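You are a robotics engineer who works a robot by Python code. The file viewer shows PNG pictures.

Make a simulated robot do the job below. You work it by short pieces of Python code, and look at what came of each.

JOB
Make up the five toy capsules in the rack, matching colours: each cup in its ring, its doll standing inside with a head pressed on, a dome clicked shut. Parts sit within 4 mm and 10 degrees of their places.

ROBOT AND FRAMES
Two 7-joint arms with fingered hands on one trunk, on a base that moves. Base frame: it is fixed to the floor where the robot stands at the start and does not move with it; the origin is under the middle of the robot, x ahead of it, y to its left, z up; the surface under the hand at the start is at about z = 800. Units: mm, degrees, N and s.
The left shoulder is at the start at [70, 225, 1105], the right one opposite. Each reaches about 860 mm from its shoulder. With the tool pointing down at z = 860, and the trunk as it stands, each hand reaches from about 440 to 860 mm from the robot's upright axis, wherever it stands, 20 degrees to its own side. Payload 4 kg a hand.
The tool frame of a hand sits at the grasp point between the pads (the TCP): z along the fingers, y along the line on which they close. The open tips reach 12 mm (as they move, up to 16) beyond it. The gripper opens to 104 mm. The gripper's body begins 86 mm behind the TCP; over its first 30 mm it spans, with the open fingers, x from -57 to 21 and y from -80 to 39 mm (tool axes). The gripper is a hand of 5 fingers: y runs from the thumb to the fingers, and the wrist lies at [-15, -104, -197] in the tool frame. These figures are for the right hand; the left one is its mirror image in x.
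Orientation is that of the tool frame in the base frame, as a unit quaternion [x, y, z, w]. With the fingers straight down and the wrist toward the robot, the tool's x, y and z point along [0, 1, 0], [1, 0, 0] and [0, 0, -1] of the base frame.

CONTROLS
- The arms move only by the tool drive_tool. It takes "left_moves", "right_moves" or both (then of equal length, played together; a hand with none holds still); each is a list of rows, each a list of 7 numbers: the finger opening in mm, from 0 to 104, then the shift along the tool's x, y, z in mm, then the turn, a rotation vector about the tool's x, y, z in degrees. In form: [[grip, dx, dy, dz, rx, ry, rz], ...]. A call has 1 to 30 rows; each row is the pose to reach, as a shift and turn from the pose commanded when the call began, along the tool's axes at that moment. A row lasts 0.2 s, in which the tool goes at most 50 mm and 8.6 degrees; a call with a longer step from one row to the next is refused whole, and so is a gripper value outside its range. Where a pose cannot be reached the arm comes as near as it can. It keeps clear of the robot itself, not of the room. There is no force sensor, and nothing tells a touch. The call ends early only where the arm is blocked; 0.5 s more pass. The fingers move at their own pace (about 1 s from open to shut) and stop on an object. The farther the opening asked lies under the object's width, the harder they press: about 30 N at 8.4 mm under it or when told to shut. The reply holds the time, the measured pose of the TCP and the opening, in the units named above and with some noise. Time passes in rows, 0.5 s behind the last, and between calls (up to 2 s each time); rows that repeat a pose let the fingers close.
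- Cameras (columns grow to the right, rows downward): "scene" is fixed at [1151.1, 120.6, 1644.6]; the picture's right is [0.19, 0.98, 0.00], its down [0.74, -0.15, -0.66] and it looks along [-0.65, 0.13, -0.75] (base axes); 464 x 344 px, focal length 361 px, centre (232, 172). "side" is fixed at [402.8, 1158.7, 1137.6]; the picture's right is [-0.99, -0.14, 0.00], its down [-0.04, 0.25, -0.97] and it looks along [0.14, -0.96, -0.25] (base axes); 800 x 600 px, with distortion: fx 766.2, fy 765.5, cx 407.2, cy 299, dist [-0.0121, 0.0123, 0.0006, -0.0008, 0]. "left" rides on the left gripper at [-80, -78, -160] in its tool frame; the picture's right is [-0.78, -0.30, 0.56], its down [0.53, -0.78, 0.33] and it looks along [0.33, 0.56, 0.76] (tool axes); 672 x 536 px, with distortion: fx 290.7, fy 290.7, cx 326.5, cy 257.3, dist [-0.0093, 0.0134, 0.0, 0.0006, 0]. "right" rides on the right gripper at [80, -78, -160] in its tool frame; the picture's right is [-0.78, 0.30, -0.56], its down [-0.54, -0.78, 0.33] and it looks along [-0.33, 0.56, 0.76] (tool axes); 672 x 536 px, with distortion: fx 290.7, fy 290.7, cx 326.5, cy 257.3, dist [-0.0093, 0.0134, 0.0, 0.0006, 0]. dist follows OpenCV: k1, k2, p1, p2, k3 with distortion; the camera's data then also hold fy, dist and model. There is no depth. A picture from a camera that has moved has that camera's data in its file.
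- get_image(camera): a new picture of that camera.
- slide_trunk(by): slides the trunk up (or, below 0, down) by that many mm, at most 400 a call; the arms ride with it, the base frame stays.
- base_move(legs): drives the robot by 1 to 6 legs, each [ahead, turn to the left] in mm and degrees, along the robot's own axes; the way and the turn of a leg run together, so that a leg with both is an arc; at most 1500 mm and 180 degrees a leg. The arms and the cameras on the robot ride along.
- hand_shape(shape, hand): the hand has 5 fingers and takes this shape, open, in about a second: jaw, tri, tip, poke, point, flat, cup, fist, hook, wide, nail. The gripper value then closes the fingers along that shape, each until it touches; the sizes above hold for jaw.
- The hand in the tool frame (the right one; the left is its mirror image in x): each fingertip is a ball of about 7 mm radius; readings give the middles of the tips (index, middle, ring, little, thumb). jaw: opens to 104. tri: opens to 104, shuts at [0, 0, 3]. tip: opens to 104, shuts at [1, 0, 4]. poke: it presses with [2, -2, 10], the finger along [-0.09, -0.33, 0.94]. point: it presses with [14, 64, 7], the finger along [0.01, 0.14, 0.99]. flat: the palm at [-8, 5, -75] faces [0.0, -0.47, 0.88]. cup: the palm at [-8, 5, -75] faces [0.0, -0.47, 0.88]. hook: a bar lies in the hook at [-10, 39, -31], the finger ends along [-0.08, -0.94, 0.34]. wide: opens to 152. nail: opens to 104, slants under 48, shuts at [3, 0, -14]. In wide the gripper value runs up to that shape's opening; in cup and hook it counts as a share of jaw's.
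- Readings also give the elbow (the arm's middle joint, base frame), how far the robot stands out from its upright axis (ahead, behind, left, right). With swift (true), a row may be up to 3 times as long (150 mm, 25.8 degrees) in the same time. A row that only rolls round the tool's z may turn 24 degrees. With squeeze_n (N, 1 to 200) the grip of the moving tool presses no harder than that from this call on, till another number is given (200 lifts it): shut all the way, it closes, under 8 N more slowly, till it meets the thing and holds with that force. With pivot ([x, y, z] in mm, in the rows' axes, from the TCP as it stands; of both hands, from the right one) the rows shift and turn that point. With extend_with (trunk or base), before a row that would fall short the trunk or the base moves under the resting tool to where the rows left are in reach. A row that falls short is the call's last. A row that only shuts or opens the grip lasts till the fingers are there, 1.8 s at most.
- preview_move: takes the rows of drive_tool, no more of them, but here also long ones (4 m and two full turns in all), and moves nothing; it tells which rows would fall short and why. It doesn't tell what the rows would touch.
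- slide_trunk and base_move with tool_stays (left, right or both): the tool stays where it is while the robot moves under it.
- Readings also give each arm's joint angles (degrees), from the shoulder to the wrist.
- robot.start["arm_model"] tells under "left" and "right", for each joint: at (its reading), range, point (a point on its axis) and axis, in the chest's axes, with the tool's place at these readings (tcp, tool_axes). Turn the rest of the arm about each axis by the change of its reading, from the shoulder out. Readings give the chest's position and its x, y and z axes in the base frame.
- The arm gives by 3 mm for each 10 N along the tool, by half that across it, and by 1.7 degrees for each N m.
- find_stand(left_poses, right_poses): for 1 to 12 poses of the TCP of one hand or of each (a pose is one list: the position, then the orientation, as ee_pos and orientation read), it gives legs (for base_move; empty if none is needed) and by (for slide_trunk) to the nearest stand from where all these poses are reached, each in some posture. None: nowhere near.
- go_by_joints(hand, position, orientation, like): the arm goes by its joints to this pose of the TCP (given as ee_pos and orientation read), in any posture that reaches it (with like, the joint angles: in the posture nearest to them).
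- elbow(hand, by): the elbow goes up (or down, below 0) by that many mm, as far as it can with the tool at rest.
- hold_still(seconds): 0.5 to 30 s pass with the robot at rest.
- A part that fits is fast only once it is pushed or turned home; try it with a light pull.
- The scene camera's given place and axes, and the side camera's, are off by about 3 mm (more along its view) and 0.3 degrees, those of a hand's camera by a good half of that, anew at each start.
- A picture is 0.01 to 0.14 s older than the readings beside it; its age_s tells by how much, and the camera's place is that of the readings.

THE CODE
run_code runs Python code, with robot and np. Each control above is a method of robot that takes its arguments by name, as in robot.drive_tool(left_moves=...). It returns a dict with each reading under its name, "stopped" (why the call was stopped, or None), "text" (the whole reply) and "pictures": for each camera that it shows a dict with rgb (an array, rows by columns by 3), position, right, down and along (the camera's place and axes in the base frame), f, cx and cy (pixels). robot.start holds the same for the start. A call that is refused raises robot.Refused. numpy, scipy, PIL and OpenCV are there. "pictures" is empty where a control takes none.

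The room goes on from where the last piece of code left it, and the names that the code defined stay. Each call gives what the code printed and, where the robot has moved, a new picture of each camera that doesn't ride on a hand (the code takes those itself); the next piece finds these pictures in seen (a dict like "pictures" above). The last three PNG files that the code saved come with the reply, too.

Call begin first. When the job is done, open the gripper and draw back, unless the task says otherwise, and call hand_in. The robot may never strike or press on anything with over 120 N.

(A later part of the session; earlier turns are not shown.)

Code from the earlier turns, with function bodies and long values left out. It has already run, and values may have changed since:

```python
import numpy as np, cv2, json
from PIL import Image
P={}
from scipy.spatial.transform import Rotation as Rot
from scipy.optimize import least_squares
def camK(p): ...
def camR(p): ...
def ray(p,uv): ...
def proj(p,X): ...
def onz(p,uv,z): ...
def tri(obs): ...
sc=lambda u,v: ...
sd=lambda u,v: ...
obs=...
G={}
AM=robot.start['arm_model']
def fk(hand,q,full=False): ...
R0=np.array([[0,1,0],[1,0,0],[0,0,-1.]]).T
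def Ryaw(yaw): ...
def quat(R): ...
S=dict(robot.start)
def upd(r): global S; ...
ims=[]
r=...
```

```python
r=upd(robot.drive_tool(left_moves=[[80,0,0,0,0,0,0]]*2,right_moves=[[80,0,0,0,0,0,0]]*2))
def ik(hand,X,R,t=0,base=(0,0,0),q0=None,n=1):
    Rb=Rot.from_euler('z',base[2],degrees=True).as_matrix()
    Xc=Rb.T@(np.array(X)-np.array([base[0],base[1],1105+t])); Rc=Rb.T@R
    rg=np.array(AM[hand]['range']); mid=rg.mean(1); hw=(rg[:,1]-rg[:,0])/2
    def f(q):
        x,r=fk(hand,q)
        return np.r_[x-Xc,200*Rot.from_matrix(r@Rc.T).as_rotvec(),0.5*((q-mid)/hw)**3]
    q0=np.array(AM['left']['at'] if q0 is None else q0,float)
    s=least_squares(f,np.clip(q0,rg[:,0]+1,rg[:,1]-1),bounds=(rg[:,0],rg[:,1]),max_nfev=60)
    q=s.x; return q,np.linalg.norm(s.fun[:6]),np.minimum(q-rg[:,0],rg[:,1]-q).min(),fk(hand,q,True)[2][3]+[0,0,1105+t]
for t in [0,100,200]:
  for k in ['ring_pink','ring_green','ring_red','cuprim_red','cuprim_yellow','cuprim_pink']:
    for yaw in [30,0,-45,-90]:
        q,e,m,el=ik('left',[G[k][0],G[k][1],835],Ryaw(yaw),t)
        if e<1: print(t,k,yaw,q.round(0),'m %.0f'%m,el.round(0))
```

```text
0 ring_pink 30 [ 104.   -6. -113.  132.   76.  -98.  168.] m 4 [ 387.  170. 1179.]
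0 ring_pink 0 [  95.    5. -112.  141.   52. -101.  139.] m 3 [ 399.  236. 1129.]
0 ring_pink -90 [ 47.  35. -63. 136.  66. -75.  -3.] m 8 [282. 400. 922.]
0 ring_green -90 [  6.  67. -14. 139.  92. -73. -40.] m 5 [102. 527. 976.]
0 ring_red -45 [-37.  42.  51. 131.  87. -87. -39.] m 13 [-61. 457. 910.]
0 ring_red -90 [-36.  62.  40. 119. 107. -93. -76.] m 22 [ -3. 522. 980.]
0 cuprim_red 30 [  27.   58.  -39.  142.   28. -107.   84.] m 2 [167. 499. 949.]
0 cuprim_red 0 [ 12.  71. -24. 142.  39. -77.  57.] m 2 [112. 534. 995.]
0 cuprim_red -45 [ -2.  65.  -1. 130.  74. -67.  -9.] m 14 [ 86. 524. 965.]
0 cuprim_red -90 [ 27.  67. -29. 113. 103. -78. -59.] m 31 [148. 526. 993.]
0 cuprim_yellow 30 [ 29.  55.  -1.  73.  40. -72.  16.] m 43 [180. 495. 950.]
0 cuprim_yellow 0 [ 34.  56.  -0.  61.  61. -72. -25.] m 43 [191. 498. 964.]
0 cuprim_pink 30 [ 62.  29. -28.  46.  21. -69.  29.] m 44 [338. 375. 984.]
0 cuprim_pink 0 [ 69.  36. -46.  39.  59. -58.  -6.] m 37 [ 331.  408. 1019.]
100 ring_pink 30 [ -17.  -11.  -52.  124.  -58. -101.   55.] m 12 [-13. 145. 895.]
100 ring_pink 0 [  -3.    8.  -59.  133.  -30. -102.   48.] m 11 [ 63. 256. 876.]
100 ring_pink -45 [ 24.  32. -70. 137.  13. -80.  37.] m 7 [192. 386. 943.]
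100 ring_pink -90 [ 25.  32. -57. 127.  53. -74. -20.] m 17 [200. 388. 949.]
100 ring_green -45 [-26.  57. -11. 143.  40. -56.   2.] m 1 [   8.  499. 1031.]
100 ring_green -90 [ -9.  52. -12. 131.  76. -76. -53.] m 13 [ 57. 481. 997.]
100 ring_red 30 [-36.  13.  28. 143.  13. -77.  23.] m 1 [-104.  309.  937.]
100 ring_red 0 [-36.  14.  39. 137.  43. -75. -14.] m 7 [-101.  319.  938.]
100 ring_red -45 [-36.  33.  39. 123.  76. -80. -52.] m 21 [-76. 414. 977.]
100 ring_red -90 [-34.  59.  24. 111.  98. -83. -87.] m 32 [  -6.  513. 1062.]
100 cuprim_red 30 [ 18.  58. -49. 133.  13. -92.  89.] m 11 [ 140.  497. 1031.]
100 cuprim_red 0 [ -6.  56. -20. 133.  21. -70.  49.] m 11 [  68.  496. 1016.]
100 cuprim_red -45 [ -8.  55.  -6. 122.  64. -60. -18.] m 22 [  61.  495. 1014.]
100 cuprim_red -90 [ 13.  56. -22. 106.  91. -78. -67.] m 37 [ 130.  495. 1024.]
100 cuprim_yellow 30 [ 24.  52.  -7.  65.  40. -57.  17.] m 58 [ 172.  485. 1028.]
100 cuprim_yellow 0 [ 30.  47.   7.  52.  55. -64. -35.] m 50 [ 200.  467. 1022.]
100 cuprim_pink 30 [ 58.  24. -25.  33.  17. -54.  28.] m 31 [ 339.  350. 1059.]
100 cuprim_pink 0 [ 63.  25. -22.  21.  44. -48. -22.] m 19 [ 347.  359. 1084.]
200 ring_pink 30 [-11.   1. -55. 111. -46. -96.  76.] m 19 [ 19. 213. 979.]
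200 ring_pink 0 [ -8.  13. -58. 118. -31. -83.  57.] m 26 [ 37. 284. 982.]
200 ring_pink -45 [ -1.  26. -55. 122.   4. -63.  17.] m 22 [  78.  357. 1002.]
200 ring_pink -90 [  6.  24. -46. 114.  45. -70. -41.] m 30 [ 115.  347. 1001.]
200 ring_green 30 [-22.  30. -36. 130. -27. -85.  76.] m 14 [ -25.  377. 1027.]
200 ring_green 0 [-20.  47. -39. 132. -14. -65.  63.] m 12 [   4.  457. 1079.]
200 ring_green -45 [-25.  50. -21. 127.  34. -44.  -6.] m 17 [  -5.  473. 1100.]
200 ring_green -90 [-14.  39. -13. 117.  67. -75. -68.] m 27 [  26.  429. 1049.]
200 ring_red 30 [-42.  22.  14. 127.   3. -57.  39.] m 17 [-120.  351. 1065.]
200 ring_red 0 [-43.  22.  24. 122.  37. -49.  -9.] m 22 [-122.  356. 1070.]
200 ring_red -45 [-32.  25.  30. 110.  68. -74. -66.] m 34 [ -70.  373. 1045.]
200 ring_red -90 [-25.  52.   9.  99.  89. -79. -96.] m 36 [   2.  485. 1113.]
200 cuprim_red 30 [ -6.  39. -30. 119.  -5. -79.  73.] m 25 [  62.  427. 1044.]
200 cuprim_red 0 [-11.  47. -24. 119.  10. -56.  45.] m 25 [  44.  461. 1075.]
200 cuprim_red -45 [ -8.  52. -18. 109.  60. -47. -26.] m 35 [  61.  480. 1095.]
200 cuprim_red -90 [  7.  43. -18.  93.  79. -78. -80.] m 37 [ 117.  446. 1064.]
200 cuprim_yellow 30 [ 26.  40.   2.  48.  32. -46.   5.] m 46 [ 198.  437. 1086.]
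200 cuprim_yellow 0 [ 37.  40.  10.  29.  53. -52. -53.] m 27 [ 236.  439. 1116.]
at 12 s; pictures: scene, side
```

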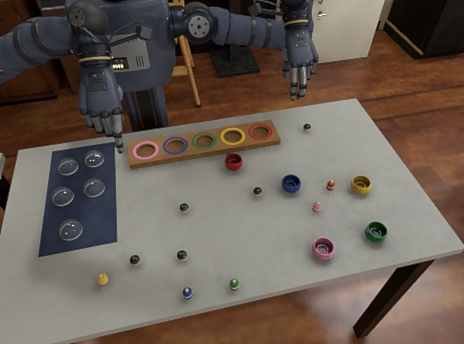

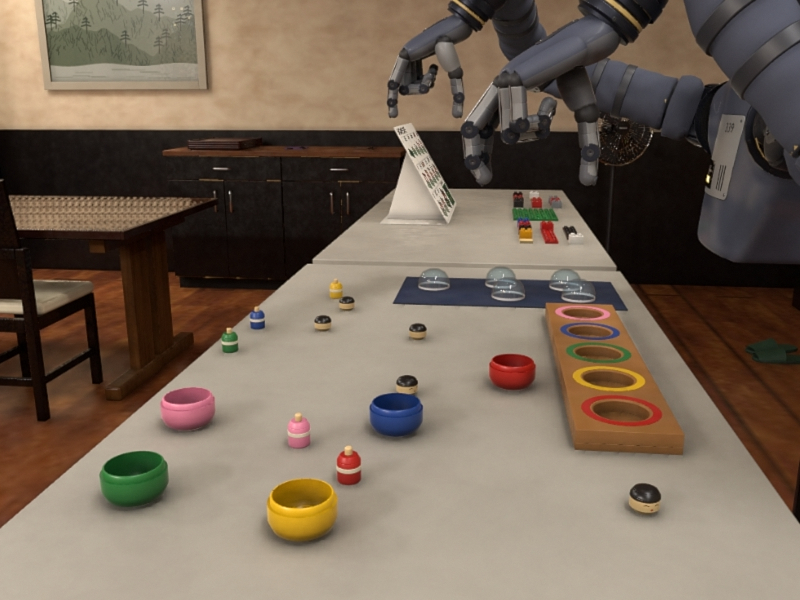

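```python
def meas(h): return np.array(S[h+'_ee_pos'],float),Rot.from_quat(S[h+'_orientation']).as_matrix()
CMD={}; GR={'left':80,'right':80}
def sync(h=None):
    for k in ([h] if h else ['left','right']): CMD[k]=meas(k)
def brief(h):
    X,R=meas(h); d=Rot.from_matrix(R@CMD[h][1].T).as_rotvec(degrees=True)
    print(h,'pos',X,'err',X-CMD[h][0],'rot',d,'w',S[h+'_width'],'q',np.round(S[h+'_joint angles']),'chest',S['chest position'],'t',S['time_s'])
def mkrows(h,X,R,g,step,astep,hold=0):
    X0,Rc=CMD[h]; d=Rc.T@(np.array(X,float)-X0); w=Rot.from_matrix(Rc.T@R).as_rotvec(degrees=True)
    n=max(1,int(np.ceil(max(np.linalg.norm(d)/step,np.linalg.norm(w)/astep)-1e-6)))
    return [[float(g)]+(d*(i+1)/n).tolist()+(w*(i+1)/n).tolist() for i in range(n)]
def move(h,X=None,R=None,g=None,step=30,astep=6,quiet=False,**kw):
    X=CMD[h][0] if X is None else np.array(X,float); R=CMD[h][1] if R is None else R
    g=GR[h] if g is None else g
    while True:
        rows=mkrows(h,X,R,g,step,astep); part=rows[:30]
        r=upd(robot.drive_tool(**{h+'_moves':part},**kw)); GR[h]=g
        X0,Rc=CMD[h]; l=part[-1]
        CMD[h]=(X0+Rc@np.array(l[1:4]),Rc@Rot.from_rotvec(l[4:7],degrees=True).as_matrix())
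        if r.get('stopped'):
            print(r['text']); brief(h); sync(h); raise RuntimeError('stopped')
        if len(rows)<=30: break
    if not quiet: brief(h)
    return r
def prev(h,X,R=None):
    R=CMD[h][1] if R is None else R
    rows=mkrows(h,X,R,GR[h],60,12)
    r=robot.preview_move(**{h+'_moves':rows}); print(r['text']); return r
def trunk(by,**kw):
    r=upd(robot.slide_trunk(by=by,**kw)); sync(); print('chest',S['chest position'],S['left_ee_pos'],S['right_ee_pos']); return r
def pic(c):
    r=robot.get_image(camera=c); p=r['pictures'][c]
    upd(r)
    p=dict(p); p['cam']=c
    if c in('left','right'): p['ee']=meas(c)
    return p
sync()
trunk(200)
r=upd(robot.go_by_joints(hand='right',position=[400,-380,1180],orientation=quat(Ryaw(20)),like=[0,55,0,120,60,-70,0]))
print(r['text']); sync()
r=robot.get_image(camera='left'); print(r.keys())
prev('left',[330,330,960],Ryaw(-70))
```

```text
chest [0.7, -0.7, 1303.3] [391.8, 429.8, 1270.3] [549.6, -2.6, 1319.5]
time_s: 21.0
left_ee_pos: [392.5, 429.7, 1269.7]
left_orientation: [0.707, 0.707, 0.0, 0.0]
left_width: 80.5
left_shape: tri
left_fingertips: [[-9.0, 48.0, 4.0], [9.0, 47.0, 4.0], [25.4, -7.0, -55.3], [35.9, -8.3, -61.9], [0.2, -48.4, 3.2]]
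left_joint angles: [14.5, 74.9, 31.8, 121.3, 82.3, -104.4, 23.4]
left_elbow: [107.2, 547.7, 1236.6]
right_ee_pos: [399.4, -380.4, 1180.5]
right_orientation: [0.574, 0.819, 0.0, 0.001]
right_width: 77.7
right_shape: tip
right_fingertips: [[-0.2, 46.9, 3.9], [-9.0, -4.2, -48.0], [-25.3, -7.1, -55.7], [-37.4, -9.5, -61.8], [-0.4, -48.1, 2.9]]
right_joint angles: [-6.6, 69.6, 35.6, 127.4, 83.8, -87.8, 8.0]
right_elbow: [75.4, -538.1, 1203.7]
trunk travel left (down, up): [-800.0, 140.0]
robot x, y, heading: [2.0, 0.8, -0.0]
stands out: [465.0, 270.0, 618.0, 612.0]
chest position: [0.4, 0.5, 1306.9]
chest axes: [[1.0, 0.0, 0.0], [0.0, 1.0, 0.0001], [0.0, -0.0001, 1.0]]
dict_keys(['stopped', 'text', 'taken', 'pictures'])
every row is in reach
left fingertips at the last pose, as now bent (base frame): [[337.0, 283.0, 957.0], [354.0, 289.0, 957.0], [350.0, 345.0, 1016.0], [360.0, 350.0, 1023.0], [313.0, 375.0, 958.0]]
at 21 s; pictures: scene, side
```

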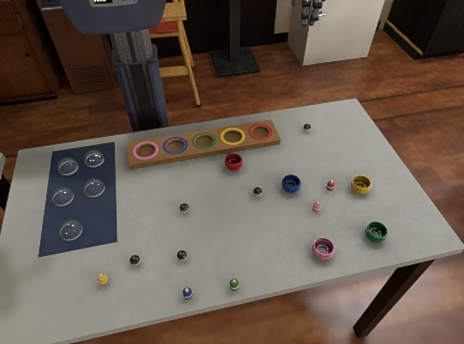

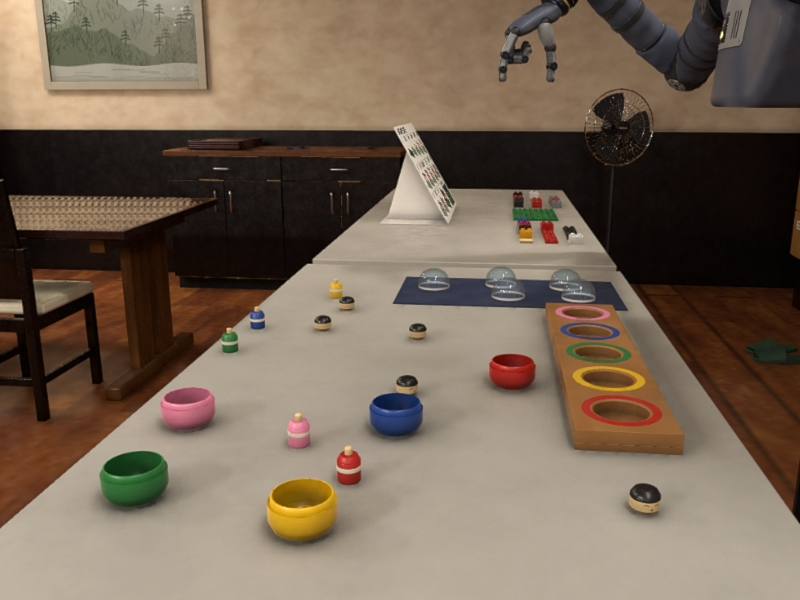

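```python
CMD['left']=(np.array([392.0,429.6,1270.4]),R0.copy())
CMD['right']=(np.array([400,-380,1180.]),Ryaw(20))
LOG=[]
def shot(h='left'):
    p=pic(h); p['cmd']=(CMD[h][0].copy(),CMD[h][1].copy()); p['tips']=np.array(S[h+'_fingertips']); p['i']=len(LOG); LOG.append(p); return p
def camtool(p):
    X,R=p['cmd']; return R.T@(p['position']-X), (camR(p)@R)
move('left',[340,330,1000],Ryaw(-70))
a=shot(); print(camtool(a))
move('left',[370,310,900],Ryaw(-70))
b=shot(); print(camtool(b))
Image.fromarray(a['rgb']).resize((1344,1072),Image.BICUBIC).save('a.png')
Image.fromarray(b['rgb']).resize((1344,1072),Image.BICUBIC).save('b.png')
```

```text
left pos [338.9 330.4 998.1] err [-1.1  0.4 -1.9] rot [0.  0.  0.3] w 80.5 q [-14.  44.  24. 123.  84. -94. -53.] chest [0.1, 0.2, 1304.6] t 23.9
(array([ -80.7,  -78.1, -158.6]), array([[-0.8, -0.3,  0.6],
       [ 0.5, -0.8,  0.3],
       [ 0.3,  0.6,  0.8]]))
left pos [368.7 310.9 899.6] err [-1.3  0.9 -0.4] rot [-0.1  0.1  0.3] w 80.5 q [-11.  38.  10. 111.  73. -85. -62.] chest [0.5, 0.3, 1304.9] t 25.1
(array([ -80.8,  -77.8, -161. ]), array([[-0.8, -0.3,  0.6],
       [ 0.5, -0.8,  0.3],
       [ 0.3,  0.6,  0.8]]))
at 25 s; pictures: scene, side, a.png, b.png
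```

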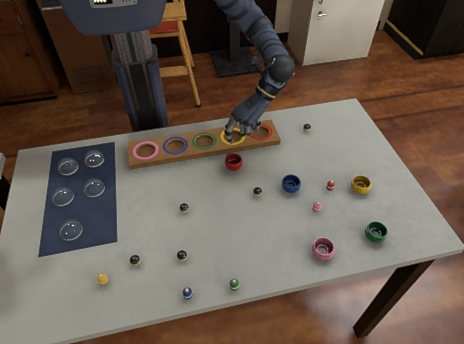

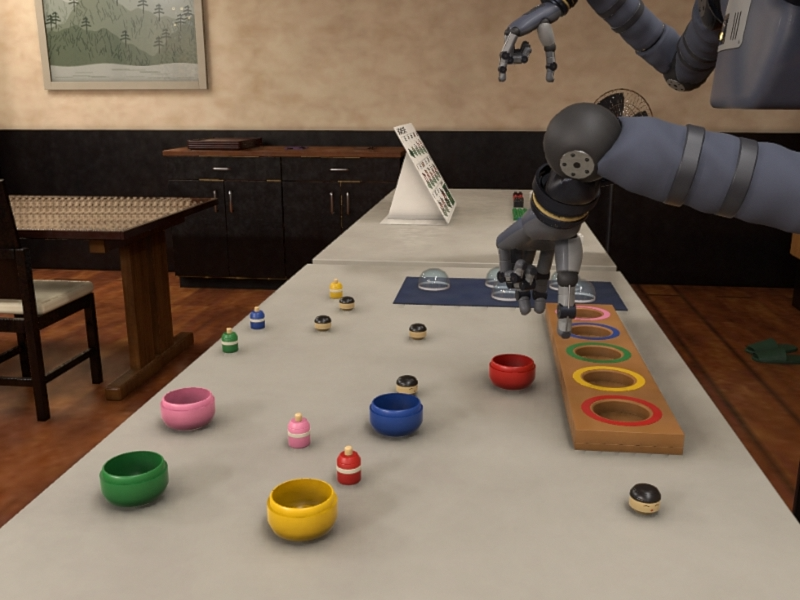

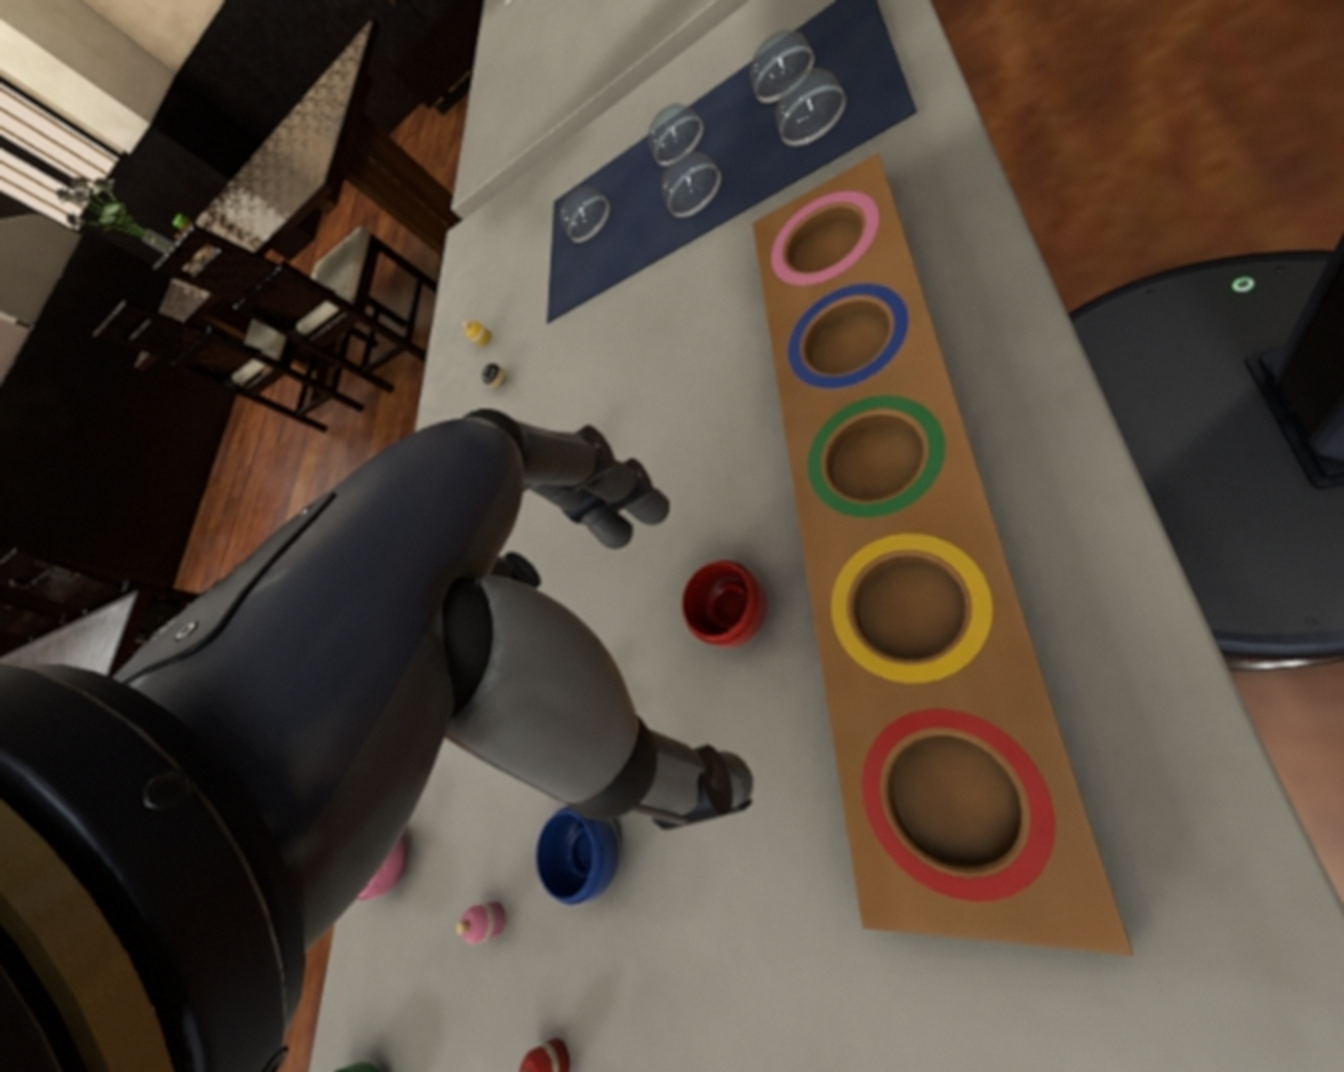

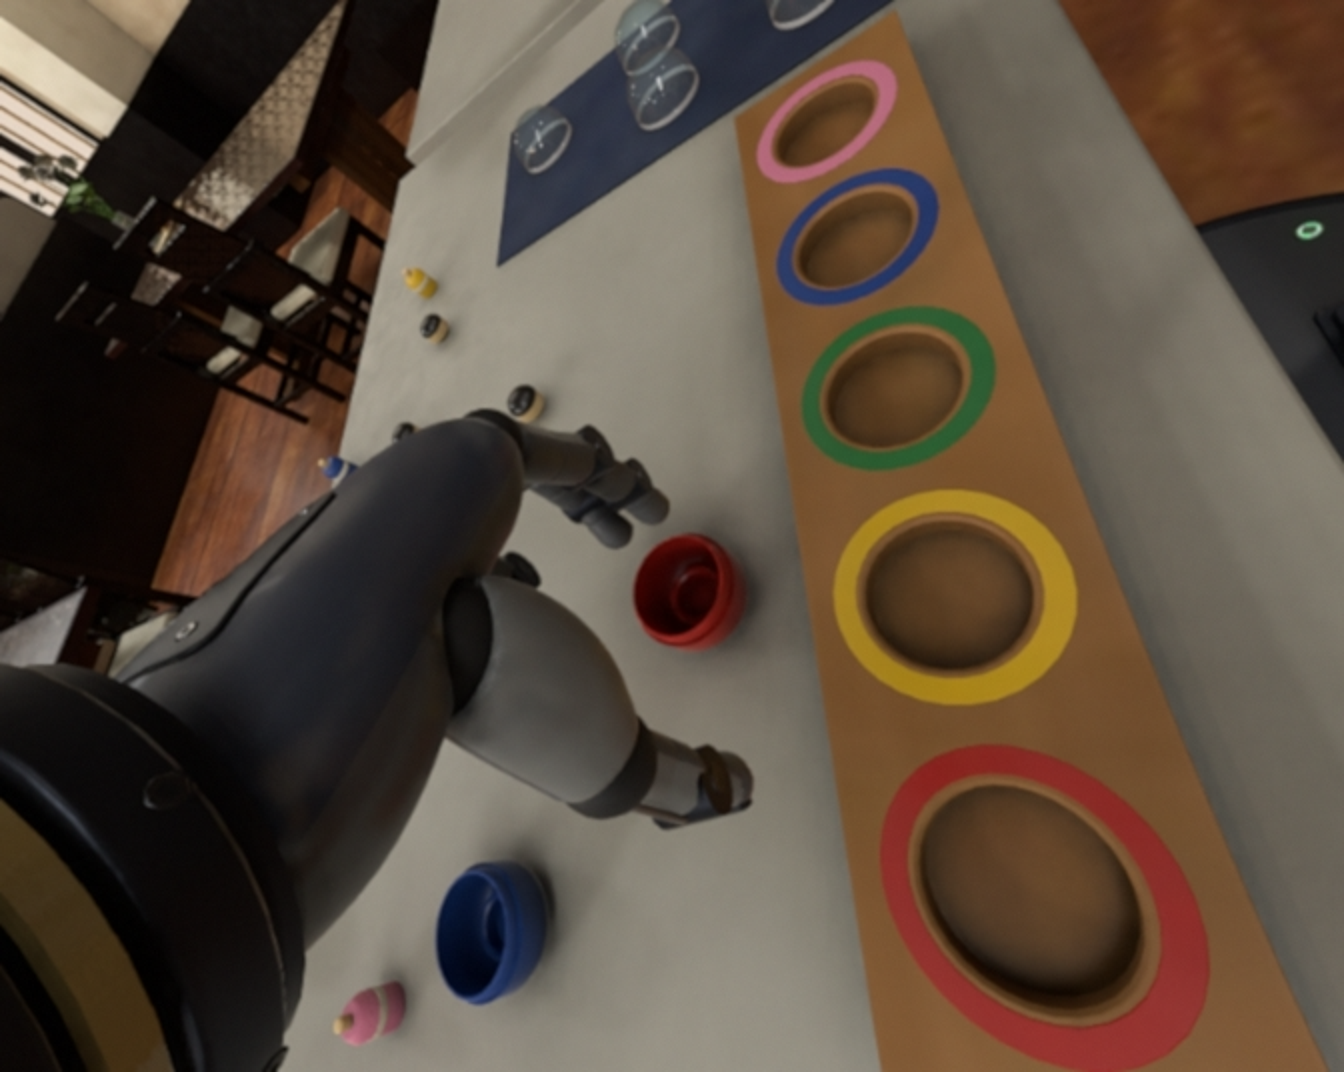

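```python
for X,yaw in [([400,273,885],-70),([400,273,885],-100),([400,273,885],-35),([420,230,900],0),([330,200,900],-90),([310,60,900],-90),([330,100,880],-50),([300,380,880],-90),([340,420,900],-45),([340,300,960],-120)]:
    move('left',X,Ryaw(yaw)); p=shot(); 
    np.set_printoptions(precision=2); print('   ',camtool(p)[0],p['ee'][0]-p['cmd'][0]); np.set_printoptions(precision=1)
Image.fromarray(np.vstack([np.hstack([cv2.resize(LOG[i*4+j]['rgb'],(448,357),interpolation=cv2.INTER_AREA) for j in range(4)]) for i in range(3)])).save('a.png')
```

```text
left pos [401.5 274.1 886.7] err [1.5 1.1 1.7] rot [-0.   0.1  0.3] w 80.5 q [ -3.  35.   2. 108.  68. -83. -59.] chest [0.4, -0.0, 1304.9] t 26.0
    [ -78.38  -77.91 -162.3 ] [1.5 1.1 1.7]
left pos [399.2 273.3 885.1] err [-0.8  0.3  0.1] rot [ 0.1 -0.  -0.3] w 80.5 q [  9.  39. -10.  98.  77. -96. -83.] chest [0.6, 0.2, 1304.9] t 27.3
    [ -81.87  -76.75 -160.9 ] [-0.8  0.3  0.1]
left pos [400.3 274.1 885.8] err [0.3 1.1 0.8] rot [-0.1  0.1  0.2] w 80.5 q [-13.  25.   8. 119.  45. -74. -29.] chest [0.7, -0.1, 1305.1] t 29.9
    [ -80.07  -77.73 -161.3 ] [0.3 1.1 0.8]
left pos [421.  228.6 901.3] err [ 1.  -1.4  1.3] rot [-0.2  0.1 -0. ] w 80.5 q [-10.  12.  -2. 127.   6. -79.   9.] chest [0.9, -0.1, 1305.2] t 31.5
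    [ -81.2  -77.9 -162.1] [ 1.  -1.4  1.3]
left pos [329.1 199.8 898.7] err [-0.9 -0.2 -1.3] rot [-0.  -0.2 -0.1] w 80.5 q [ -4.  44. -14. 121.  73. -80. -60.] chest [-1.1, 0.2, 1303.8] t 34.9
    [ -82.9  -76.4 -159.3] [-0.9 -0.2 -1.3]
left pos [312.   58.8 900.6] err [ 2.  -1.2  0.6] rot [ 0.1 -0.1  0.1] w 80.5 q [  3.  26. -32. 124.  52. -84. -43.] chest [-0.2, -1.0, 1305.2] t 36.4
    [ -80.4  -75.6 -159.4] [ 2.  -1.2  0.6]
left pos [330.   98.6 878.1] err [ 0.  -1.4 -1.9] rot [-0.  -0.3  0.1] w 80.5 q [-14.  22. -21. 130.  27. -72. -19.] chest [-0.3, -0.6, 1305.6] t 38.3
    [ -81.12  -77.73 -160.4 ] [ 0.  -1.4 -1.9]
left pos [297.1 380.8 876.3] err [-2.9  0.8 -3.7] rot [ 0.  -0.1  0.2] w 80.5 q [-28.  58.  10. 105.  95. -76. -91.] chest [-0.1, 0.9, 1303.5] t 40.8
    [ -85.   -78.3 -156.6] [-2.9  0.8 -3.7]
left pos [339.6 420.2 900.9] err [-0.4  0.2  0.9] rot [-0.1  0.2  0.2] w 80.5 q [-36.  52.  26. 109.  85. -61. -53.] chest [0.1, 0.7, 1303.5] t 42.7
    [ -79.76  -77.92 -162.2 ] [-0.4  0.2  0.9]
left pos [342.2 299.4 961.1] err [ 2.2 -0.6  1.1] rot [ 0.4  0.1 -0. ] w 80.5 q [ 10.  58. -17. 110.  96. -98. -89.] chest [0.3, -1.0, 1305.9] t 45.6
    [ -78.5   -75.57 -161.6 ] [ 2.2 -0.6  1.1]
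at 46 s; pictures: scene, side, a.png
```

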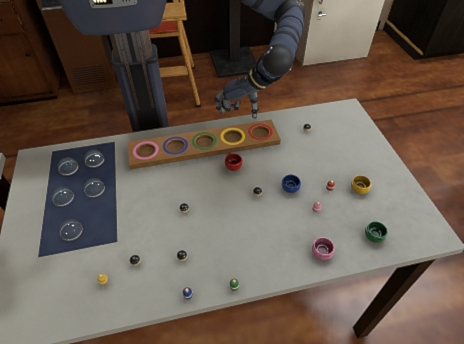

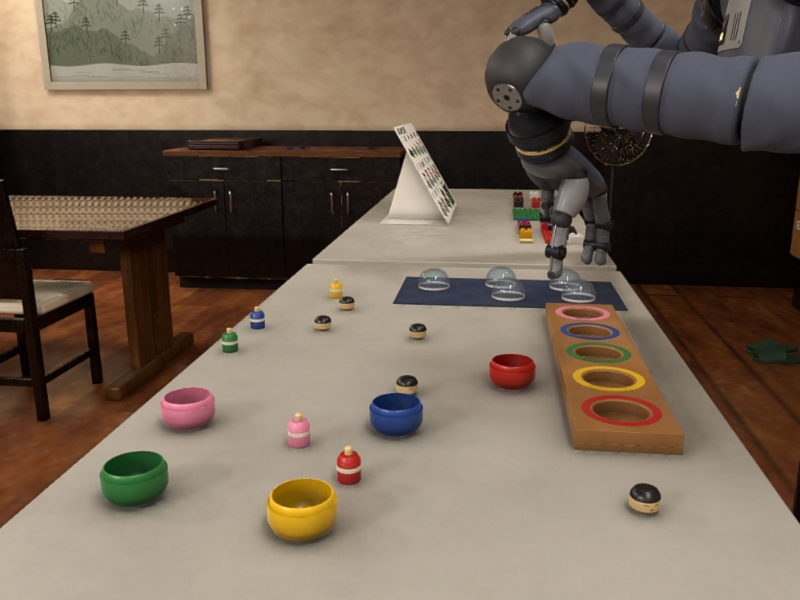

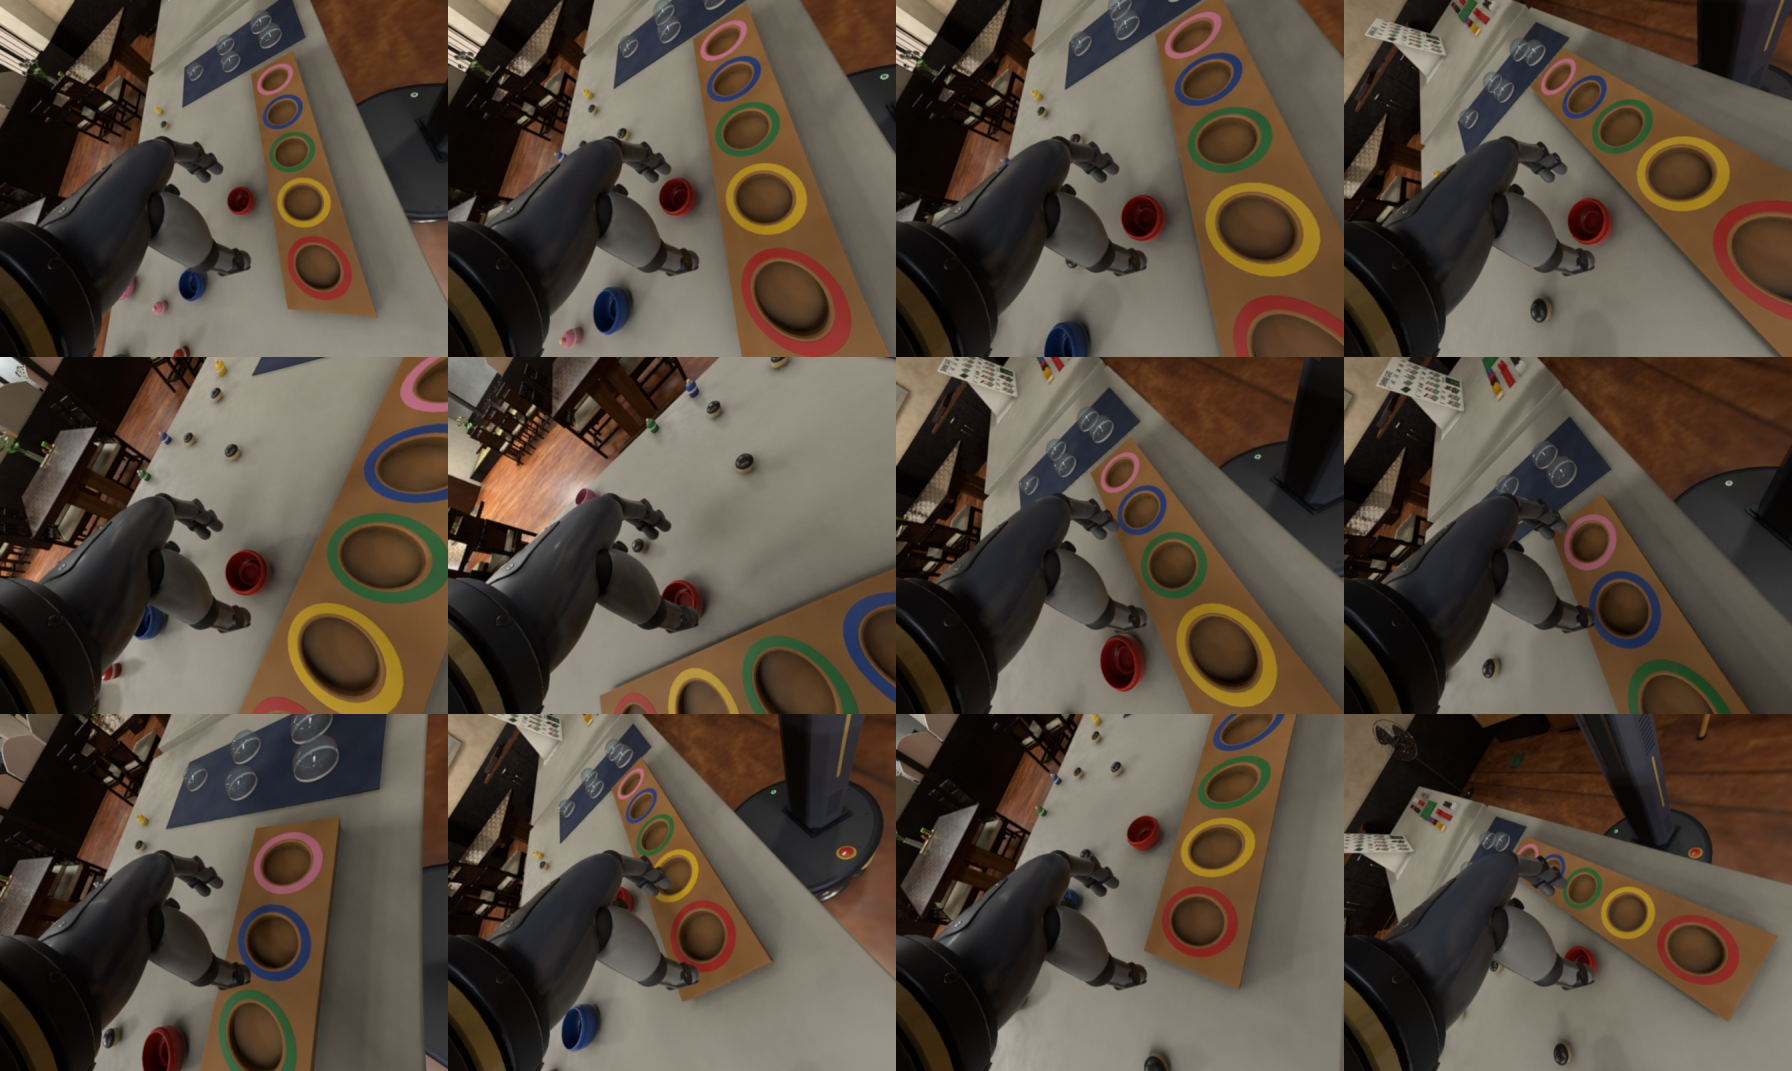

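```python
from scipy.ndimage import map_coordinates, gaussian_filter
COL=['pink','blue','green','yellow','red']
def undist(p,uv):
    K,d=camK(p); n=cv2.undistortPoints(np.array(uv,float).reshape(-1,1,2),K,d)[:,0]
    return np.c_[n,np.ones(len(n))]
def withpose(p,pos,R):
    q=dict(p); q['position']=np.array(pos); q['right'],q['down'],q['along']=R[0],R[1],R[2]; return q
def circ(c,r,n=72,ax=None):
    a=np.linspace(0,2*np.pi,n,endpoint=False); pts=r*np.c_[np.cos(a),np.sin(a),0*a]
    if ax is not None: pts=pts@ax.T
    return np.array(c)+pts
def sample(img,uv):
    return np.stack([map_coordinates(img[...,k],[uv[...,1],uv[...,0]],order=1,mode='nearest') for k in range(img.shape[2])],-1)
def chroma(rgb):
    f=rgb.astype(float)+5; return f/f.sum(-1,keepdims=True)
HUE={'pink':(155,178,50),'blue':(100,130,70),'green':(45,85,80),'yellow':(18,32,170),'red':(-8,5,150)}
def cmask(rgb,c):
    h=cv2.cvtColor(rgb,cv2.COLOR_RGB2HSV).astype(int); a,b,s=HUE[c]
    H=h[...,0]
    m=((H>=a)&(H<=b)) if a>=0 else ((H>=180+a)|(H<=b))
    return m&(h[...,1]>s)&(h[...,2]>30)
def iswood(px):
    h=cv2.cvtColor(np.clip(px,0,255).astype(np.uint8)[None],cv2.COLOR_RGB2HSV)[0].astype(int)
    return (h[:,0]>=8)&(h[:,0]<=19)&(h[:,1]>100)&(h[:,1]<200)&(h[:,2]>50)
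def ringedges(p,c,cen,r,W=6,n=72):
    img=p['rgb'].astype(float); H,Wd=img.shape[:2]
    X=circ(cen,r,n); 
    if ((X-p['position'])@p['along']).min()<40: return np.zeros((0,2))
    uv=proj(p,X); t=np.roll(uv,-1,0)-np.roll(uv,1,0); nn=np.c_[t[:,1],-t[:,0]]; nn/=np.linalg.norm(nn,axis=1)[:,None]
    nn*=np.sign(((proj(p,circ(cen,r+1,n))-uv)*nn).sum(1))[:,None]
    s=np.arange(-W,W+.01,.25); m=cmask(p['rgb'],c).astype(float)[...,None]; out=[]
    for u,v in zip(uv,nn):
        if not(8<u[0]<Wd-8 and 8<u[1]<H-8): continue
        mm=sample(m,u+s[:,None]*v)[:,0]>.5
        k=np.where(mm[:-1]&~mm[1:])[0]
        if len(k)==0: continue
        k=k[np.argmin(abs(s[k]))]; s2=s[k]+np.arange(-2.5,2.51,.125)
        pr=sample(img,u+s2[:,None]*v)
        if not iswood(pr[-1:])[0]: continue
        pr=pr**2.2 if LIN else pr
        a,b=pr[0],pr[-1]; w=(pr-a)@(b-a)/((b-a)@(b-a))
        j=np.where((w[:-1]<.5)&(w[1:]>=.5))[0]
        if len(j)!=1: continue
        j=j[0]; out.append(u+v*(s2[j]+.125*(.5-w[j])/(w[j+1]-w[j])))
    return np.array(out).reshape(-1,2)
LIN=False
RC={c:np.r_[G['ring_'+c][:2],821.] for c in COL}; RO=41.
def planeres(pos,R,dirs,cen,r):
    v=dirs@R; t=(cen[2]-pos[2])/v[:,2]; X=pos+v*t[:,None]; d=X[:,:2]-cen[:2]; rr=np.linalg.norm(d,axis=1)
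    nrm=d/rr[:,None]; g=np.sqrt(1+((nrm*v[:,:2]).sum(1)/v[:,2])**2)
    return (rr-r)/g/(t*np.linalg.norm(v,axis=1))*290
for p in LOG:
    p['E']={c:ringedges(p,c,RC[c],RO,8) for c in COL}
    print(p['i'],end=' ')
    for c in COL:
        if len(p['E'][c])>30:
            X=np.array([onz(p,u,821) for u in p['E'][c]])[:,:2]
            s=least_squares(lambda a:np.linalg.norm(X-a[:2],axis=1)-a[2],[*RC[c][:2],41],loss='soft_l1',f_scale=.3)
            print(c[0],len(X),s.x,'%.2f'%s.fun.std(),end=' | ')
    print()
```

```text
0 p 72 [304.5   4.   41.5] 0.23 | b 72 [301.1 100.   41. ] 0.14 | g 71 [297.9 196.1  41. ] 0.10 | y 72 [294.9 292.2  41.5] 0.09 | r 72 [291.7 388.2  41.2] 0.09 | 
1 p 72 [303.5   3.2  41.7] 0.15 | b 72 [300.1  99.8  41.3] 0.08 | g 72 [296.8 196.1  41.2] 0.08 | y 72 [293.8 292.5  41.6] 0.07 | r 65 [290.5 389.   41.5] 0.07 | 
2 p 72 [303.8   2.6  41.8] 0.13 | b 72 [300.3  99.6  41.4] 0.10 | g 71 [297.  196.3  41.4] 0.09 | y 71 [293.8 292.9  41.6] 0.07 | 
3 p 72 [302.3   1.8  41.8] 0.35 | b 72 [299.2  98.6  41.3] 0.10 | g 72 [296.1 195.2  41.3] 0.08 | y 72 [293.1 291.7  41.6] 0.08 | r 35 [290.  388.2  41.5] 0.06 | 
4 b 42 [299.   99.3  41.5] 0.07 | g 60 [295.9 195.9  41.4] 0.08 | y 58 [292.8 292.5  41.6] 0.06 | 
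5 g 42 [294.1 195.8  41.2] 0.08 | 
6 p 72 [304.    3.5  41.7] 0.14 | b 67 [300.6 100.2  41.3] 0.11 | g 72 [297.3 196.6  41.3] 0.09 | y 72 [294.2 293.1  41.6] 0.06 | 
7 p 72 [303.8   6.5  41.3] 0.11 | b 67 [300.4 102.5  41.1] 0.08 | g 33 [297.1 198.3  41.1] 0.07 | 
8 p 72 [303.1   6.1  41.7] 0.08 | b 67 [300.  102.8  41.5] 0.07 | g 49 [297.1 199.6  41.6] 0.08 | 
9 p 71 [305.8   3.6  42.4] 1.18 | b 72 [301.8  99.6  41.4] 0.62 | g 70 [298.5 195.8  41.1] 0.22 | y 57 [295.3 292.   41.6] 0.09 | r 66 [292.  388.1  41.3] 0.09 | 
10 b 42 [300.1  98.7  41.3] 0.09 | g 72 [297.  194.9  41.2] 0.09 | y 72 [294.3 291.2  41.7] 0.07 | r 72 [291.1 387.6  41.4] 0.09 | 
11 p 32 [306.6   1.2  43.8] 0.24 | b 32 [301.8  97.6  41.9] 0.15 | g 67 [297.8 194.2  41. ] 0.14 | y 72 [294.8 290.5  41.5] 0.10 | r 72 [291.6 386.6  41.2] 0.07 |
at 46 s; pictures: none, as the robot has not moved
```

```python
def ringcen(rk):
    x,y,z,th,sp=rk; return {c:np.array([x-np.sin(th)*sp*(i-2),y+np.cos(th)*sp*(i-2),z]) for i,c in enumerate(COL)}
rk0=[297,196,821.5,0.034,96.]
for p in LOG:
    rc=ringcen(rk0); p['E']={c:ringedges(p,c,rc[c],41.3,5) for c in COL}
    p['D']={c:undist(p,e) for c,e in p['E'].items() if len(e)>10}
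RAD={c:41.3 for c in COL}
def pnpres(pos,R,p,rc,rad):
    return np.concatenate([planeres(pos,R,D,rc[c],rad[c]) for c,D in p['D'].items()])
def pnp(p,rc,rad,pos0=None,Rc0=None,sp=50,sr=5):
    pos0=np.array(p['position']) if pos0 is None else pos0; Rc0=camR(p) if Rc0 is None else Rc0
    def un(a): return pos0+a[:3],Rc0@Rot.from_rotvec(a[3:],degrees=True).as_matrix().T
    s=least_squares(lambda a:np.r_[pnpres(*un(a),p,rc,rad)/.2,a[:3]/sp,a[3:]/sr],np.zeros(6),loss='soft_l1',x_scale=[1,1,1,.3,.3,.3])
    return un(s.x),s
# radii by free poses
def f(a):
    rad=dict(zip(COL,a[:5])); rc=ringcen(rk0); out=[]
    for i,p in enumerate(LOG):
        b=a[5+6*i:11+6*i]
        out.append(pnpres(p['position']+b[:3],camR(p)@Rot.from_rotvec(b[3:],degrees=True).as_matrix().T,p,rc,rad))
    return np.concatenate(out)
s=least_squares(f,np.r_[[41.3]*5,np.zeros(6*len(LOG))],loss='soft_l1',f_scale=.2,max_nfev=30)
np.set_printoptions(precision=2)
print(s.x[:5],np.median(abs(s.fun)))
RAD=dict(zip(COL,s.x[:5]))
for p in LOG:
    (pos,R),s=pnp(p,ringcen(rk0),RAD); p['pnp']=(pos,R)
    X,Rt=p['cmd']; Xe,Re=p['ee']
    rv=lambda A,B:Rot.from_matrix(A@B.T).as_rotvec(degrees=True)
    Mn=camR(LOG[0])@LOG[0]['ee'][1]
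    print(p['i'],'vs reading',s.x,' cam in cmd',Rt.T@(pos-X),rv(R.T@Mn,Rt),'ee-cmd',Xe-X)
```

```text
[41.38 41.09 41.06 41.41 41.24] 0.07281921726968159
0 vs reading [-0.74 -0.48  0.51  0.03  0.07  0.07]  cam in cmd [ -81.6   -77.93 -159.11] [0.03 0.07 0.35] ee-cmd [-1.1  0.4 -1.9]
1 vs reading [ 0.2  -0.94 -0.58  0.01  0.03  0.06]  cam in cmd [ -80.89  -76.86 -160.42] [-0.02  0.21  0.38] ee-cmd [-1.3  0.9 -0.4]
2 vs reading [ 0.64 -1.59 -0.62  0.13  0.19  0.01]  cam in cmd [ -78.33  -76.2  -161.68] [0.08 0.2  0.46] ee-cmd [1.5 1.1 1.7]
3 vs reading [ 0.46 -0.25 -0.57  0.06  0.04  0.13]  cam in cmd [ -81.37  -76.58 -160.33] [ 0.21 -0.16 -0.03] ee-cmd [-0.8  0.3  0.1]
4 vs reading [ 0.19 -0.95 -0.77  0.15 -0.2   0.06]  cam in cmd [ -80.74  -77.03 -160.53] [ 0.08 -0.22  0.26] ee-cmd [0.3 1.1 0.8]
5 vs reading [ 0.54  4.58  1.66 -0.99 -0.57  0.23]  cam in cmd [ -76.62  -77.36 -163.76] [-1.11 -0.51  0.28] ee-cmd [ 1.  -1.4  1.3]
6 vs reading [ 0.23 -1.51 -0.4   0.1   0.1   0.03]  cam in cmd [ -82.67  -74.89 -158.9 ] [ 0.07 -0.31  0.09] ee-cmd [-0.9 -0.2 -1.3]
7 vs reading [ 0.17 -2.31  0.77  0.    0.08 -0.04]  cam in cmd [ -80.23  -73.29 -160.17] [ 0.04 -0.18  0.2 ] ee-cmd [ 2.  -1.2  0.6]
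8 vs reading [ 2.12 -2.5  -0.94 -0.13  0.32  0.15]  cam in cmd [ -81.1   -74.45 -159.46] [-0.07  0.12  0.13] ee-cmd [ 0.  -1.4 -1.9]
9 vs reading [-0.81 -0.51  0.76  0.06  0.18  0.03]  cam in cmd [ -85.81  -77.79 -157.36] [ 0.11 -0.11  0.38] ee-cmd [-2.9  0.8 -3.7]
10 vs reading [ 0.4   0.29 -0.51 -0.07  0.2   0.15]  cam in cmd [ -79.27  -77.84 -161.69] [0.01 0.32 0.32] ee-cmd [-0.4  0.2  0.9]
11 vs reading [0.46 0.18 0.49 0.22 0.31 0.07]  cam in cmd [ -78.19  -75.96 -162.09] [0.39 0.37 0.19] ee-cmd [ 2.2 -0.6  1.1]
at 46 s; pictures: none, as the robot has not moved
```

```python
ratio={c:RAD[c]/96 for c in COL}
def corrcam(p,mt):
    # mt: shift (camera axes) and turn (camera axes)
    R=camR(p); return p['position']+R.T@mt[:3], Rot.from_rotvec(mt[3:],degrees=True).as_matrix().T@R
def f(a,ret=False):
    rk=a[:5]; mt=a[5:11]; rc=ringcen(rk); rad={c:ratio[c]*rk[4] for c in COL}; out=[mt[:3]/1.7,mt[3:]/.17]
    for i,p in enumerate(LOG):
        b=a[11+6*i:17+6*i]; pos,R=corrcam(p,mt)
        out.append(pnpres(pos+b[:3],R@Rot.from_rotvec(b[3:],degrees=True).as_matrix().T,p,rc,rad)/.3)
        out+= [b[:3]/.7,b[3:]/.1]
    return np.concatenate(out)
s=least_squares(f,np.r_[rk0,np.zeros(6+6*len(LOG))],loss='soft_l1',f_scale=2,max_nfev=40,x_scale='jac')
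RK=s.x[:5]; MT={'left':s.x[5:11].copy(),'right':np.zeros(6)}
sd_=np.sqrt(np.diag(np.linalg.inv(s.jac.T@s.jac)))
print(RK,RK[3]*57.3,MT,sd_[:11]); print(s.x[11:].reshape(-1,6))
RC=ringcen(RK); RAD={c:ratio[c]*RK[4] for c in COL}; print(RC,RAD)
# side & scene cameras against the rack
for cn in ['side','scene']:
    p=pic(cn) ; p=dict(P[cn]); 
    p['E']={c:ringedges(p,c,RC[c],RAD[c],5) for c in COL}; p['D']={c:undist(p,e) for c,e in p['E'].items() if len(e)>10}
    (pos,R),s=pnp(p,RC,RAD,sp=3,sr=.3); print(cn,s.x,{c:len(e) for c,e in p['E'].items()},np.median(abs(s.fun))*.2)
    P[cn+'_c']=withpose(P[cn],pos,R)
```

```text
[296.45 196.17 823.46   0.03  95.29] 1.737685092815947 {'left': array([-0.57, -1.25,  0.99,  0.05,  0.18,  0.07]), 'right': array([0., 0., 0., 0., 0., 0.])} [0.49 0.51 1.86 0.   0.18 1.07 0.76 1.41 0.06 0.05 0.08]
[[-0.39  0.13  0.08 -0.01  0.02 -0.  ]
 [ 0.   -0.29 -0.32 -0.03 -0.04 -0.01]
 [-0.24 -0.76 -0.33  0.08  0.04 -0.06]
 [ 0.47  0.2  -0.2  -0.03 -0.05  0.06]
 [-0.31 -0.1  -0.41  0.16 -0.02 -0.01]
 [ 0.22  0.78  0.2   0.05 -0.03 -0.  ]
 [ 0.22 -0.05 -0.17  0.02 -0.01 -0.04]
 [-0.16  0.1   1.07 -0.05 -0.01 -0.1 ]
 [ 0.26 -0.18 -0.73 -0.11  0.08  0.08]
 [-0.02 -0.3   1.12 -0.02  0.04 -0.04]
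 [-0.18  0.13 -0.28 -0.04  0.04  0.08]
 [ 0.13  0.34  0.31  0.09  0.03  0.01]]
{'pink': array([302.23,   5.68, 823.46]), 'blue': array([299.34, 100.93, 823.46]), 'green': array([296.45, 196.17, 823.46]), 'yellow': array([293.56, 291.42, 823.46]), 'red': array([290.67, 386.66, 823.46])} {'pink': np.float64(41.07060943692611), 'blue': np.float64(40.78333548786141), 'green': np.float64(40.75136881991726), 'yellow': np.float64(41.10796462863117), 'red': np.float64(40.93162401098715)}
side [ 2.41 -0.77  1.26 -0.05 -0.04 -0.09] {'pink': 40, 'blue': 49, 'green': 47, 'yellow': 67, 'red': 72} 0.05282405103969717
scene [ 7.54 -2.72  0.65 -0.24  0.12 -0.4 ] {'pink': 68, 'blue': 49, 'green': 32, 'yellow': 52, 'red': 29} 0.38461933667167364
at 46 s; pictures: none, as the robot has not moved
```

```python
def cc(p):
    pos,R=corrcam(p,MT[p['cam']]); return withpose(p,pos,R)
def loc(p,sp=.8,sr=.12):
    q=cc(p)
    q['E']={c:ringedges(q,c,RC[c],RAD[c],4) for c in COL}; q['D']={c:undist(q,e) for c,e in q['E'].items() if len(e)>10}
    if not q['D']: q['corr']=np.zeros(6); return q
    (pos,R),s=pnp(q,RC,RAD,sp=sp,sr=sr); o=withpose(q,pos,R); o['corr']=s.x; return o
def view(p,X,half=40,N=640,gam=1.0,up=(0,0,1)):
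    # upright virtual camera looking at X
    d=np.array(X,float)-p['position']; L=np.linalg.norm(d); d/=L
    r=np.cross(d,up); r/=np.linalg.norm(r); dn=np.cross(d,r)
    f=N/2/half*L
    v=dict(position=np.array(p['position']),right=r,down=dn,along=d,f=f,cx=N/2-.5,cy=N/2-.5)
    u,w=np.meshgrid(np.arange(N),np.arange(N))
    D=((u-v['cx'])/f)[...,None]*r+((w-v['cy'])/f)[...,None]*dn+d
    Y=D@camR(p).T; x=Y[...,0]/Y[...,2]; y=Y[...,1]/Y[...,2]; K,k=camK(p); r2=x*x+y*y
    rad=1+k[0]*r2+k[1]*r2**2+k[4]*r2**3
    xd=x*rad+2*k[2]*x*y+k[3]*(r2+2*x*x); yd=y*rad+k[2]*(r2+2*y*y)+2*k[3]*x*y
    im=cv2.remap(p['rgb'],(K[0,0]*xd+K[0,2]).astype(np.float32),(K[1,1]*yd+K[1,2]).astype(np.float32),cv2.INTER_CUBIC)
    if gam!=1: im=(255*(im/255.)**gam).astype(np.uint8)
    v['rgb']=np.ascontiguousarray(im); return v
def draw(v,X,col=(0,255,0),rad=1):
    for u in proj(v,X): cv2.circle(v['rgb'],(int(round(u[0]*16)),int(round(u[1]*16))),rad*16,col,-1,cv2.LINE_AA,4)
def tile(vs,name,nc=3):
    ims=[v['rgb'] if isinstance(v,dict) else v for v in vs]
    while len(ims)%nc: ims.append(np.zeros_like(ims[0]))
    Image.fromarray(np.vstack([np.hstack(ims[i:i+nc]) for i in range(0,len(ims),nc)])).save(name)
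LL=[loc(p) for p in LOG]
vs=[view(p,[406,273,820],40,560,.6) for p in [LL[2],LL[3],LL[4],LL[6],LL[8],P['side_c']]]
for v in vs:
    draw(v,circ([406,273,833],25,24))
tile(vs,'a.png')
```

```text
at 46 s; pictures: a.png
```

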